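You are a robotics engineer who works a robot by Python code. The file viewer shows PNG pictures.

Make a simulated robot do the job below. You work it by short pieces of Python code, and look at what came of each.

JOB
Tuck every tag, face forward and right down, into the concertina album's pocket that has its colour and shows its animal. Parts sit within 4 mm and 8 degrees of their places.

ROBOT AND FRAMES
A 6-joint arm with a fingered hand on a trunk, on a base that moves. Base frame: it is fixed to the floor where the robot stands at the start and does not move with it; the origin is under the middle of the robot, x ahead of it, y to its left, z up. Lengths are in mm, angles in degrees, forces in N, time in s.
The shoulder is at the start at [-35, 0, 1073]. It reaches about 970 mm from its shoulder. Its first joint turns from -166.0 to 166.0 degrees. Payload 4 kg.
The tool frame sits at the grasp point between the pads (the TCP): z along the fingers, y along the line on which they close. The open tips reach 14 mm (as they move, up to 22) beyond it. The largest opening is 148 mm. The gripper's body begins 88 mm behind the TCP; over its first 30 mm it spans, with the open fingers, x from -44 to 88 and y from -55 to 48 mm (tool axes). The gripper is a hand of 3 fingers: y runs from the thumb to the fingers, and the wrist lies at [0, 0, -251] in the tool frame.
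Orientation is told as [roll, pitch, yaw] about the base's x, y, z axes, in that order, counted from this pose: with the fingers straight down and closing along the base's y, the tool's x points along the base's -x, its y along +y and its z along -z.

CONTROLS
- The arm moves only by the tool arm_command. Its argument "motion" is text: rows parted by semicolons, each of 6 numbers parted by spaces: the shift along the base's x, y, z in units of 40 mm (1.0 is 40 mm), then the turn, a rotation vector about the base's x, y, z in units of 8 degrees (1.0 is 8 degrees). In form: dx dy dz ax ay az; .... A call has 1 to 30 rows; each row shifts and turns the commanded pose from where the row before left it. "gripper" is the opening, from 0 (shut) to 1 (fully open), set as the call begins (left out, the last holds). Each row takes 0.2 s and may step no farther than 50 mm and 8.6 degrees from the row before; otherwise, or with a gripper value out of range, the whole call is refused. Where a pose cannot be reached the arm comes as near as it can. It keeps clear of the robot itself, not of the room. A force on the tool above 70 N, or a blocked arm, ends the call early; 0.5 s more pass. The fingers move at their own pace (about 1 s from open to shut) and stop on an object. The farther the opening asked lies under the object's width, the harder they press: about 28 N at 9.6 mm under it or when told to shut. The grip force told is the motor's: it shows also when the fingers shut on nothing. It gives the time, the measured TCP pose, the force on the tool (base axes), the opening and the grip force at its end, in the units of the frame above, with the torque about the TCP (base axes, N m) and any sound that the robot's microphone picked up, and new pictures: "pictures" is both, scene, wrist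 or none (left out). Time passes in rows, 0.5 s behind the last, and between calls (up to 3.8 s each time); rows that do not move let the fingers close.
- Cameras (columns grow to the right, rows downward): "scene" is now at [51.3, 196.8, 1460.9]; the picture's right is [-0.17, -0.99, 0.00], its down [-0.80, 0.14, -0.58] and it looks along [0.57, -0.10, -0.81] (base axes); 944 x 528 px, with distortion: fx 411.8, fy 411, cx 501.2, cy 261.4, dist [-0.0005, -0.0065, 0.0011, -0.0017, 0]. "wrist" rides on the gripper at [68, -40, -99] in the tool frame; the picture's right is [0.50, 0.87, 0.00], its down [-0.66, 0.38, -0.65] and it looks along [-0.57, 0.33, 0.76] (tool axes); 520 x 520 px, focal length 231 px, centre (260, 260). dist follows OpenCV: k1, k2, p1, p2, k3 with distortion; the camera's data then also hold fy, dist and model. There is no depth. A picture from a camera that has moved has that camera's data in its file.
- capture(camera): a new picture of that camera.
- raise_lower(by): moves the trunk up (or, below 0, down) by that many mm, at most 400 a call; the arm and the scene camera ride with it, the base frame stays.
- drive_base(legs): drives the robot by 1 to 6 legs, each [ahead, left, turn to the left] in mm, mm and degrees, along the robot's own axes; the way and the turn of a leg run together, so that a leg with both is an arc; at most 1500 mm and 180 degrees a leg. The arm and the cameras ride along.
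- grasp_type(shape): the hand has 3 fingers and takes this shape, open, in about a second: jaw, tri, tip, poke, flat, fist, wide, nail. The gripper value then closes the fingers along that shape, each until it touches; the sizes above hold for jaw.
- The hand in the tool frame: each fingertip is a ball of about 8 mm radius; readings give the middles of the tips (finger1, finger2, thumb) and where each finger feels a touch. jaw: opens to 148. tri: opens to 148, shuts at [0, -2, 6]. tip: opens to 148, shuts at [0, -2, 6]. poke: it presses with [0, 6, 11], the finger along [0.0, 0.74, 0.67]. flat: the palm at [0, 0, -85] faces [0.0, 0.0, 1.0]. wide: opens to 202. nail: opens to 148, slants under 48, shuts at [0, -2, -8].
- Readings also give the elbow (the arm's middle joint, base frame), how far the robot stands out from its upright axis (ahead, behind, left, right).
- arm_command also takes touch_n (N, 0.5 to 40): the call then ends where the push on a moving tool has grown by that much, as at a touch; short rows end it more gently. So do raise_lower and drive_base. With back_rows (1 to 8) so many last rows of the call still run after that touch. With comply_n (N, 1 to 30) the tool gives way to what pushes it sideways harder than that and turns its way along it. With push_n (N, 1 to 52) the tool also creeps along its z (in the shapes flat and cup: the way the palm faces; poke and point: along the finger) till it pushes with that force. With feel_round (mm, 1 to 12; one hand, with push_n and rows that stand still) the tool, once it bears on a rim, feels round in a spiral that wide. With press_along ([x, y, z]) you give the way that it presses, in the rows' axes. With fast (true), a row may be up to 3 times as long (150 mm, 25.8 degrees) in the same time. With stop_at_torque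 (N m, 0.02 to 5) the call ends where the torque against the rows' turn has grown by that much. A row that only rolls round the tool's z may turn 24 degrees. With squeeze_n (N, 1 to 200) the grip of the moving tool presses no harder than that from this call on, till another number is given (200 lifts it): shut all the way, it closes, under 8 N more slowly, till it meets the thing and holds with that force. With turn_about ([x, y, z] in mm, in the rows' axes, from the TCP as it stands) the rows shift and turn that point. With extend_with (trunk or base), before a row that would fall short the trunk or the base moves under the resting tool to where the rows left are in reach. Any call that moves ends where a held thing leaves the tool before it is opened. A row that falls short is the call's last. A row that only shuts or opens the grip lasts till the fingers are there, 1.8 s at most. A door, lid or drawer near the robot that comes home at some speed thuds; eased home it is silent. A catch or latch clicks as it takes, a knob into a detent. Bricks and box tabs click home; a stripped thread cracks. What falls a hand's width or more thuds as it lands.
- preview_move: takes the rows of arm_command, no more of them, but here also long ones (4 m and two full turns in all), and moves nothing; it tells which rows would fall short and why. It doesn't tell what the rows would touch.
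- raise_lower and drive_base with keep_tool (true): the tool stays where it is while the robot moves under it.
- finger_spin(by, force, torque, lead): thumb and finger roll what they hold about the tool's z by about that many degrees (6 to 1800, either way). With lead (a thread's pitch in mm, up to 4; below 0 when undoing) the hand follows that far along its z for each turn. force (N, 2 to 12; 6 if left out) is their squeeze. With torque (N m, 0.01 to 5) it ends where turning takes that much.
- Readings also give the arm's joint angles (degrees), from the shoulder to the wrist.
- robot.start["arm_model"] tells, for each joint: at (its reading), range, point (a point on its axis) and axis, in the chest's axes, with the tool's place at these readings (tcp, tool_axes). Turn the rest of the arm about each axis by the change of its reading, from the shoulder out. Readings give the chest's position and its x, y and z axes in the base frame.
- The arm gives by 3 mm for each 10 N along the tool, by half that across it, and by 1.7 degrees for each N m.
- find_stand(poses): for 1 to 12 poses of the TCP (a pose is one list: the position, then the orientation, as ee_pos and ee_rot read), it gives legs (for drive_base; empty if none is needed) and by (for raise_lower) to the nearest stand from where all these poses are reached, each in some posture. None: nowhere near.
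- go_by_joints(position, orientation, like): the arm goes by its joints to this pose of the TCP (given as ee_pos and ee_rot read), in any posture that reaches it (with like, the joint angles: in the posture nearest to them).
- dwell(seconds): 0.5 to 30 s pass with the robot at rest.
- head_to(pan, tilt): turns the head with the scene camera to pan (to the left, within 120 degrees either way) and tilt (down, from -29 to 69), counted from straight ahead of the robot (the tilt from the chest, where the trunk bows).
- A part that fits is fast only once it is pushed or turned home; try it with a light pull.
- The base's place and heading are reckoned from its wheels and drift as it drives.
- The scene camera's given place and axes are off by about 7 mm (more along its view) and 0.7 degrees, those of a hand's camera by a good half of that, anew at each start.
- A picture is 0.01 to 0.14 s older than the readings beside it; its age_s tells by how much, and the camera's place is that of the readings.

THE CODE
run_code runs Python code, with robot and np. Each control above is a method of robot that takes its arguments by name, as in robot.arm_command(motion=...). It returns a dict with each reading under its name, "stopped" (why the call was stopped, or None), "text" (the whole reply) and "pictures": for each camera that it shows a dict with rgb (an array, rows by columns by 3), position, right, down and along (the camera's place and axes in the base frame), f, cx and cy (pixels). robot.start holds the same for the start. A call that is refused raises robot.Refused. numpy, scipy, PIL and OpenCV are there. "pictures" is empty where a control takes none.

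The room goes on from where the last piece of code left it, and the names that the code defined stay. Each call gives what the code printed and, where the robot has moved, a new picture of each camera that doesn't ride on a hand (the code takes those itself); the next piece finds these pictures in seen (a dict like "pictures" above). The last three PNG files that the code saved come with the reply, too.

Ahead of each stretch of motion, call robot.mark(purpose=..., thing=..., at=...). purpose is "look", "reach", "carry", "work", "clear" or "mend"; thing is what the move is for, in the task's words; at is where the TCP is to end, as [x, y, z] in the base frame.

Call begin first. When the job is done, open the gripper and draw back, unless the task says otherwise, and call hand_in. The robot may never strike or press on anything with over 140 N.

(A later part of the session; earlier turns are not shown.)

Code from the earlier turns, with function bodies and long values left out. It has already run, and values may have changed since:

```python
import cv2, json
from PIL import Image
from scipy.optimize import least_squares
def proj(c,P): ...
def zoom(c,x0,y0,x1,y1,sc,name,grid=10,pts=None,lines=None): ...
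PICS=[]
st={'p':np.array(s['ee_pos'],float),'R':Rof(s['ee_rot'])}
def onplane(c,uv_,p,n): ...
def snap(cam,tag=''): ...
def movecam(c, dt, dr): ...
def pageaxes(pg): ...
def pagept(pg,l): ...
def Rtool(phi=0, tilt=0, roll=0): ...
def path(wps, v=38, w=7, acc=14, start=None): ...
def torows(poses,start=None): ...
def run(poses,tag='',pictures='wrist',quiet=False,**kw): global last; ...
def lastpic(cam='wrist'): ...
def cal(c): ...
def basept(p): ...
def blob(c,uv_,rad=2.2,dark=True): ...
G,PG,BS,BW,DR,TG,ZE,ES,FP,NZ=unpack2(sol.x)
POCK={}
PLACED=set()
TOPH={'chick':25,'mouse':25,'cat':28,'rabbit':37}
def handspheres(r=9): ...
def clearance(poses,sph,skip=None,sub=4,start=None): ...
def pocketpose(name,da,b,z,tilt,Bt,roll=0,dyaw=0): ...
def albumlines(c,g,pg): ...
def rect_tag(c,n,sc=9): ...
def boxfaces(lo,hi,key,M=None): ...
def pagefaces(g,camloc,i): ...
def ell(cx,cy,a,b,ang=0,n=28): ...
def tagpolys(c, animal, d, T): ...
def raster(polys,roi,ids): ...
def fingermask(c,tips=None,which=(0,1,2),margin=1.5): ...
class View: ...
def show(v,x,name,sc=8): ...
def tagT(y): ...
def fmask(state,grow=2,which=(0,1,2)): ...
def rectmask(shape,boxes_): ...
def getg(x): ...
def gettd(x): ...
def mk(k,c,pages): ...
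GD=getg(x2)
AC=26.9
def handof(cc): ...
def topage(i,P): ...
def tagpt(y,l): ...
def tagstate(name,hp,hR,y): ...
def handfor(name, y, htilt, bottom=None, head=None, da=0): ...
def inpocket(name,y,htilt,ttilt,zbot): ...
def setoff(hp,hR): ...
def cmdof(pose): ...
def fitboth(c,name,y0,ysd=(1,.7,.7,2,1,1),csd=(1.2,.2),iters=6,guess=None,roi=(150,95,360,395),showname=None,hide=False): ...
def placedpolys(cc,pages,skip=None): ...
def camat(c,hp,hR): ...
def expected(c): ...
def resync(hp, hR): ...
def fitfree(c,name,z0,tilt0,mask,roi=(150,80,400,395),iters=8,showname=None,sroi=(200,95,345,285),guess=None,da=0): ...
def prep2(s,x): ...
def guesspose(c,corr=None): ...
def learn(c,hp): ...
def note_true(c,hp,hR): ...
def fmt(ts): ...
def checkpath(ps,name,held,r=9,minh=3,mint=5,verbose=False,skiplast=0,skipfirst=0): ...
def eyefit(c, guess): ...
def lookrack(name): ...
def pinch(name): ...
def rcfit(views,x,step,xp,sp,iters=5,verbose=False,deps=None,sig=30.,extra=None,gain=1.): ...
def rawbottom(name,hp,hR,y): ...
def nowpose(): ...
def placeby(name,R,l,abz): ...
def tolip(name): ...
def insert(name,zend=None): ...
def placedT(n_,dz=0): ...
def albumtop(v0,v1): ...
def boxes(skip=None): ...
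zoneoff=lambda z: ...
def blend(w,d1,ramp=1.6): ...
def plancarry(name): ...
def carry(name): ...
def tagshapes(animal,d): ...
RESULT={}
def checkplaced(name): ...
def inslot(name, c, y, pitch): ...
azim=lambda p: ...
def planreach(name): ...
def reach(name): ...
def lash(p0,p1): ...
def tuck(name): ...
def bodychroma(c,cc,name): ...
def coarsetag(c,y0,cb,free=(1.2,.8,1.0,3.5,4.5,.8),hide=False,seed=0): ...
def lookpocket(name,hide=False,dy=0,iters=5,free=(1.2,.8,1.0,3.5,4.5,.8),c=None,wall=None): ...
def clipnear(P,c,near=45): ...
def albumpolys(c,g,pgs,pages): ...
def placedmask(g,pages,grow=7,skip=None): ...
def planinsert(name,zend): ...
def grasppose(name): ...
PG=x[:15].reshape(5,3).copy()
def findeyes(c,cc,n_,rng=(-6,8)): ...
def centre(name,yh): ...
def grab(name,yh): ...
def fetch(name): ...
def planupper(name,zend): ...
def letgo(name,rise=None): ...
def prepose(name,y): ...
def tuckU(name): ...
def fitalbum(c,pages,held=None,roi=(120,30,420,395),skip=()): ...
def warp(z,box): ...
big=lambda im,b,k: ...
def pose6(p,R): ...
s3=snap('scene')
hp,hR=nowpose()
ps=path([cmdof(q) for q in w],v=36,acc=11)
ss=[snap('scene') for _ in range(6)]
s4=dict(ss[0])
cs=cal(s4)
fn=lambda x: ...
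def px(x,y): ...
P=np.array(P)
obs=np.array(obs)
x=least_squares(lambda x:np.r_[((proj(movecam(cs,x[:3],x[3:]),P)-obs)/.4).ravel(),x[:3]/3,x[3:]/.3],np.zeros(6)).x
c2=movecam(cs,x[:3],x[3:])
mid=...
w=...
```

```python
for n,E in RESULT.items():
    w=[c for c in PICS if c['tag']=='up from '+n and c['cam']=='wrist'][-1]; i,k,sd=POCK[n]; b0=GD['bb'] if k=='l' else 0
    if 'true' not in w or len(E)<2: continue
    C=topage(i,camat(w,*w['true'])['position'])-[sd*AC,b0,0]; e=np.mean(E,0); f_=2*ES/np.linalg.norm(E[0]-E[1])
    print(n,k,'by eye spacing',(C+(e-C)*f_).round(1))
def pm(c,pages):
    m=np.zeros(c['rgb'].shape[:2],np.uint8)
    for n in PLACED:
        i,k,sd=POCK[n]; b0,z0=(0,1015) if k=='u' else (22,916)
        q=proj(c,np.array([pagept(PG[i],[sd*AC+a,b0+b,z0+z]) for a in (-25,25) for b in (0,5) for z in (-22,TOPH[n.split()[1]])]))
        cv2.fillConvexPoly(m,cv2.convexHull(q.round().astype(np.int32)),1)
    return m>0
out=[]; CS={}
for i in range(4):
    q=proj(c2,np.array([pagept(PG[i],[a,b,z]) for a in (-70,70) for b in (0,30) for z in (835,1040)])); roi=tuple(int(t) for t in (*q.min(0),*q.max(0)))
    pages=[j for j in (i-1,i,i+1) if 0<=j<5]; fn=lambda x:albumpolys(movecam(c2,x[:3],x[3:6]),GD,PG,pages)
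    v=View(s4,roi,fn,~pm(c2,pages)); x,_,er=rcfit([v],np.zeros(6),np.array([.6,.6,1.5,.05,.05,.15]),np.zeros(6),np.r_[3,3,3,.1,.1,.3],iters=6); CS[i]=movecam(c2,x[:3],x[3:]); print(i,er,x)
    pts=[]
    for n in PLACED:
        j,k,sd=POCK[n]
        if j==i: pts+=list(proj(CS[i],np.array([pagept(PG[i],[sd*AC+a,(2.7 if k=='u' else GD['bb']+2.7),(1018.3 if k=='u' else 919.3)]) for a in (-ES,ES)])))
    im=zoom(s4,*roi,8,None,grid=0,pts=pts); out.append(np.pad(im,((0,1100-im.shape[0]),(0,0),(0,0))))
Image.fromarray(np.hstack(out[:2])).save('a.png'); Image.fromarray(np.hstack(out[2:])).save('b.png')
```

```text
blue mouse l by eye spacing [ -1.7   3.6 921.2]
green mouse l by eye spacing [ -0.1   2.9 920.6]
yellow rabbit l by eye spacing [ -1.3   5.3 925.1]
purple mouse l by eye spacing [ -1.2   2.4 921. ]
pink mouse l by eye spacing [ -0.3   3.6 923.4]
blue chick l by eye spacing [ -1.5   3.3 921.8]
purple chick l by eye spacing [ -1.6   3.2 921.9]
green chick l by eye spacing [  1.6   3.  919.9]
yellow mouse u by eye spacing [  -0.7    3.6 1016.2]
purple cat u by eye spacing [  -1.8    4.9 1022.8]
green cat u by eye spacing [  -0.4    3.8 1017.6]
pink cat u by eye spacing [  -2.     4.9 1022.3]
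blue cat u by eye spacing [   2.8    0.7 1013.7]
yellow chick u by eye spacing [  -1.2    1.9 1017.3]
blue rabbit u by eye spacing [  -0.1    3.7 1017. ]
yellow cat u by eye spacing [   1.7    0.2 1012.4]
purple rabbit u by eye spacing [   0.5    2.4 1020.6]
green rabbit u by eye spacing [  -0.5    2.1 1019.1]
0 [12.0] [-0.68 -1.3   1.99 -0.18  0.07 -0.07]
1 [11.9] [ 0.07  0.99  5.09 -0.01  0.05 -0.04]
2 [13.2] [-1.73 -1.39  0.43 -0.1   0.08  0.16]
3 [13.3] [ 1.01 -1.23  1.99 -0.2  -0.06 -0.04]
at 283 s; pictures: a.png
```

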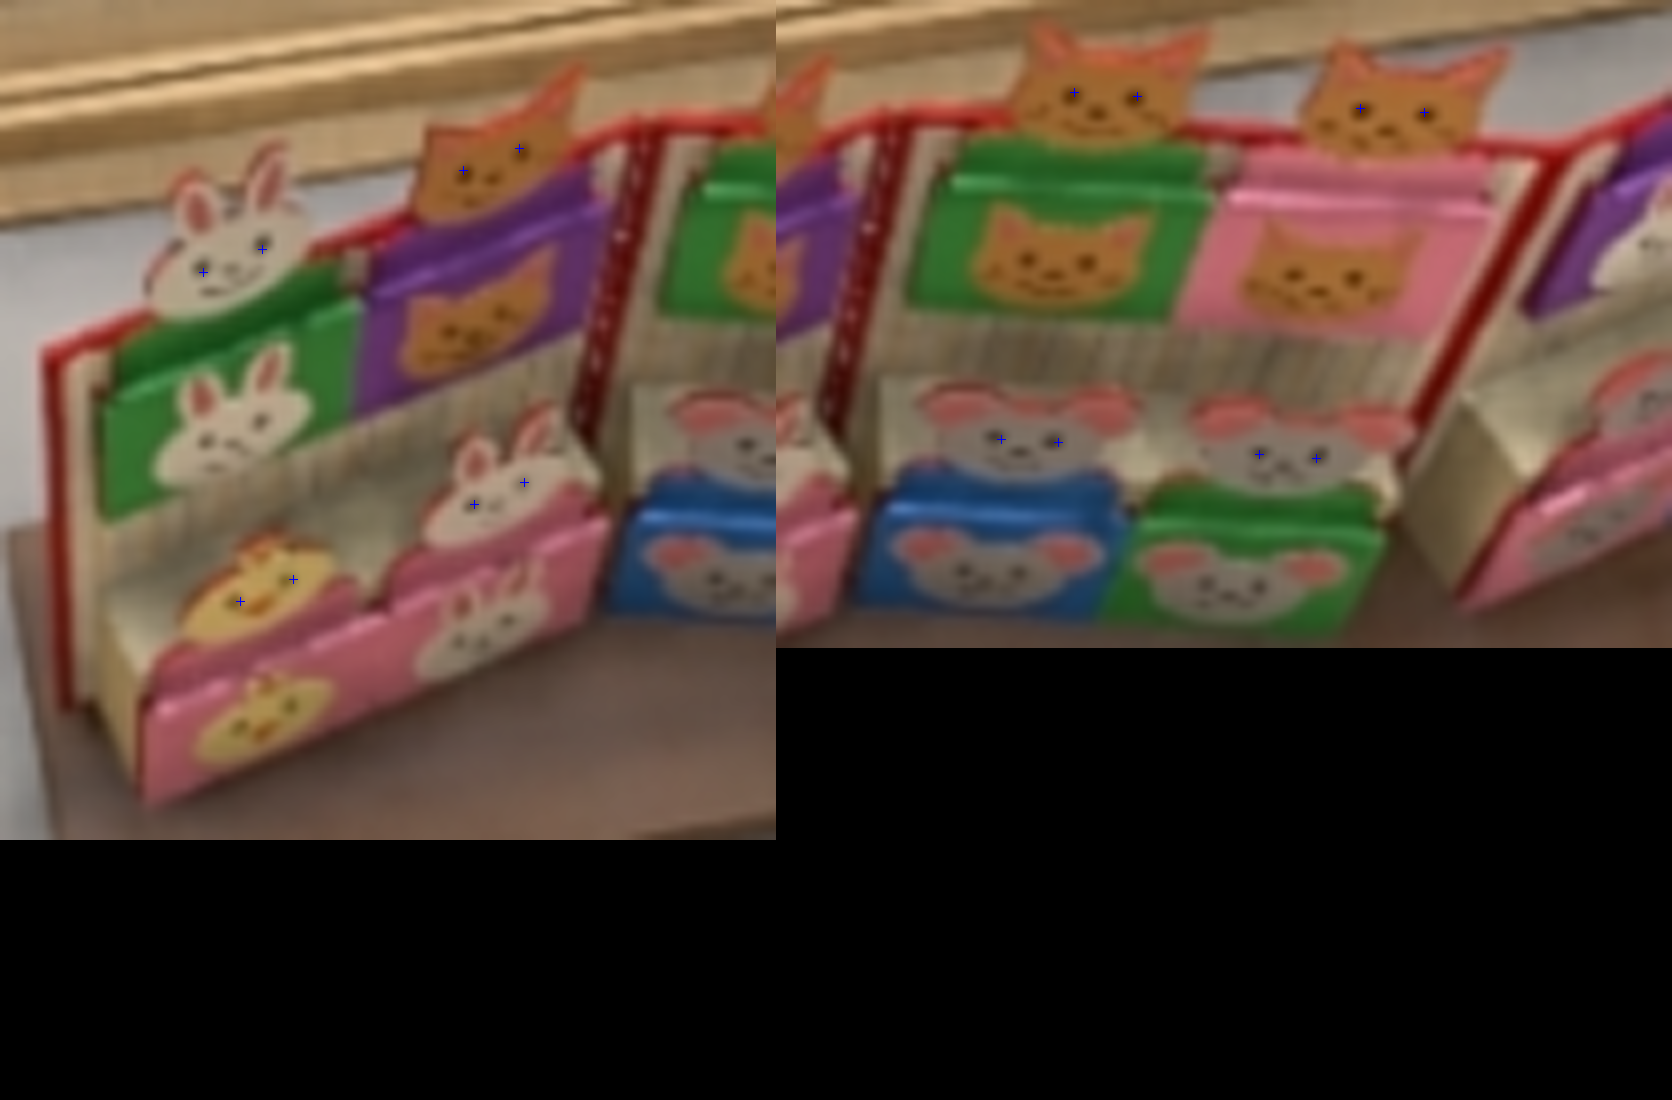

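View /workdir/runs/start0/b.png

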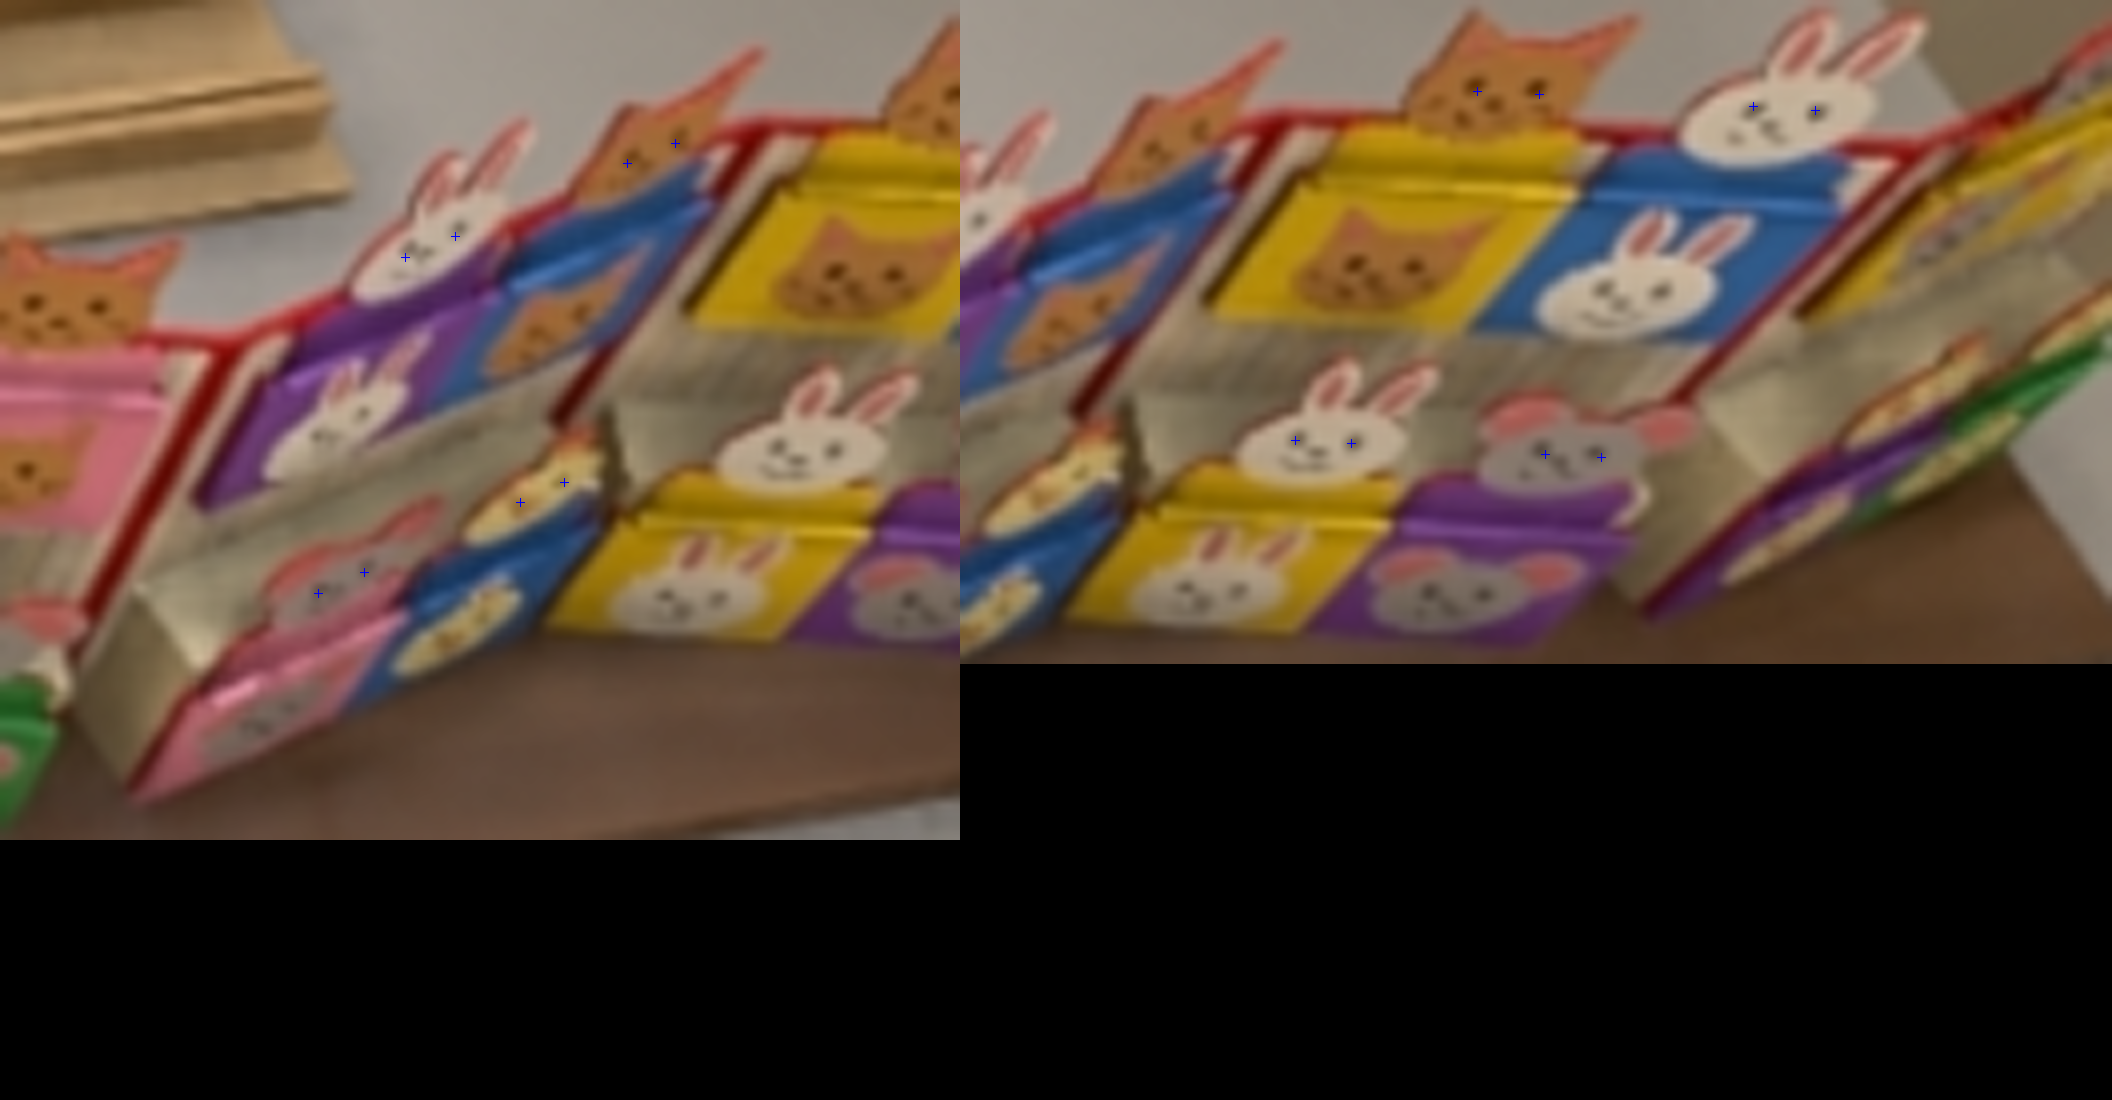

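```python
for n in sorted(PLACED,key=lambda n:POCK[n]):
    i,k,sd=POCK[n]
    if i==4: continue
    b0=GD['bb'] if k=='l' else 0; z0=1018.3 if k=='u' else 919.3; o,e,nn=pageaxes(PG[i])
    q=[blob(s4,p,1.8) for p in proj(CS[i],np.array([pagept(PG[i],[sd*AC+a,b0+2.7,z0]) for a in (-ES,ES)]))]
    E=[topage(i,onplane(CS[i],b,o+nn*(b0+2.7),nn))-[sd*AC+a,b0+2.7,z0] for b,a in zip(q,(-ES,ES)) if b is not None]
    print(n,k,len(E),np.mean(E,0).round(1) if E else None)
i=4; pts=[]
for n in PLACED:
    j,k,sd=POCK[n]
    if j==4: pts+=list(proj(CS[3],np.array([pagept(PG[4],[sd*AC+a,(2.7 if k=='u' else GD['bb']+2.7),(1018.3 if k=='u' else 919.3)]) for a in (-ES,ES)])))
Image.fromarray(zoom(s4,750,225,865,330,9,None,grid=0,pts=pts)).save('p4.png')
```

```text
pink chick l 2 [-1.2 -0.  -0. ]
pink rabbit l 2 [-0.4 -0.  -0.4]
green rabbit u 2 [-0.1 -0.   1.9]
purple cat u 2 [ 0.7 -0.  -2.1]
blue mouse l 2 [-1.3  0.   0.4]
green mouse l 2 [ 0.1 -0.   0.7]
green cat u 2 [-0.3  0.  -1.3]
pink cat u 2 [ 0.5 -0.  -0.9]
pink mouse l 1 [ 1.6  0.  -0.8]
blue chick l 0 None
purple rabbit u 2 [ 0.5 -0.   2.2]
blue cat u 2 [ 1.5 -0.   0. ]
yellow rabbit l 2 [ 0.7 -0.   0.1]
purple mouse l 2 [-1.8 -0.   1.6]
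yellow cat u 2 [-1.5 -0.   2. ]
blue rabbit u 2 [ 0.8 -0.  -1.2]
at 283 s; pictures: p4.png
```

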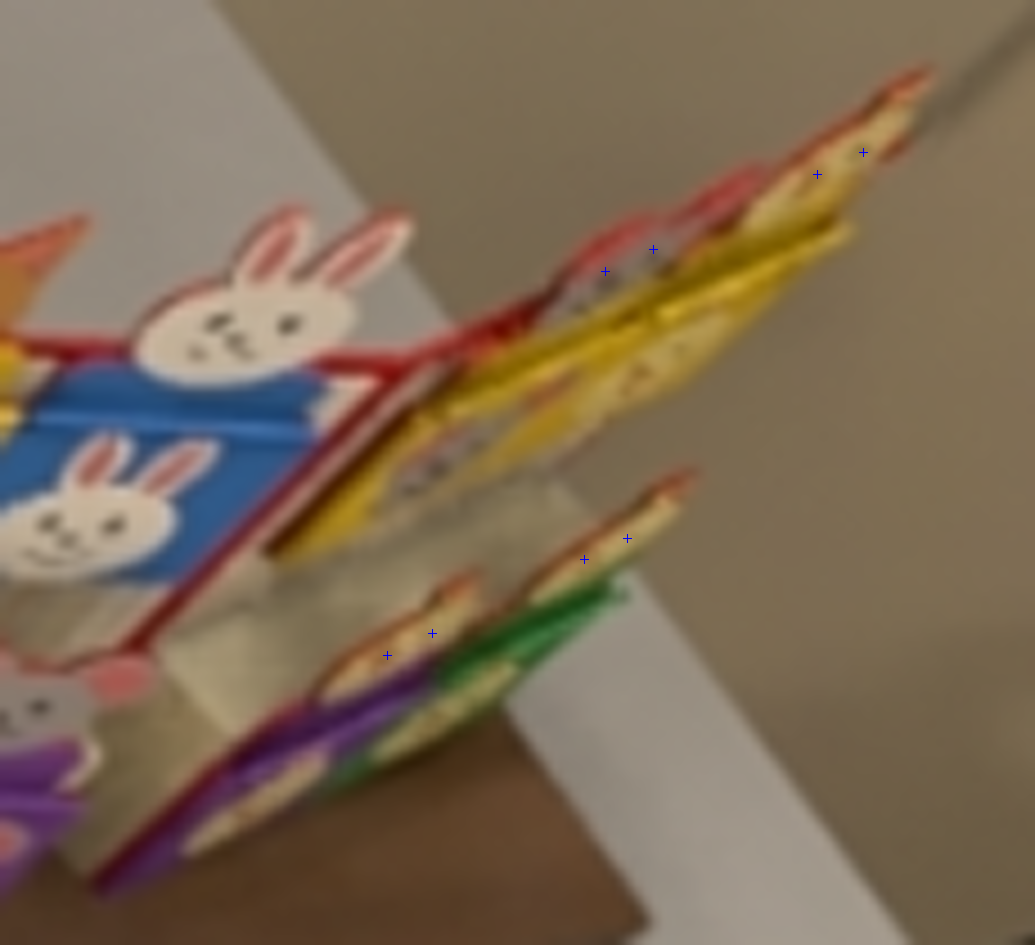

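Request:
hand_in()

```text
Handed in.
```

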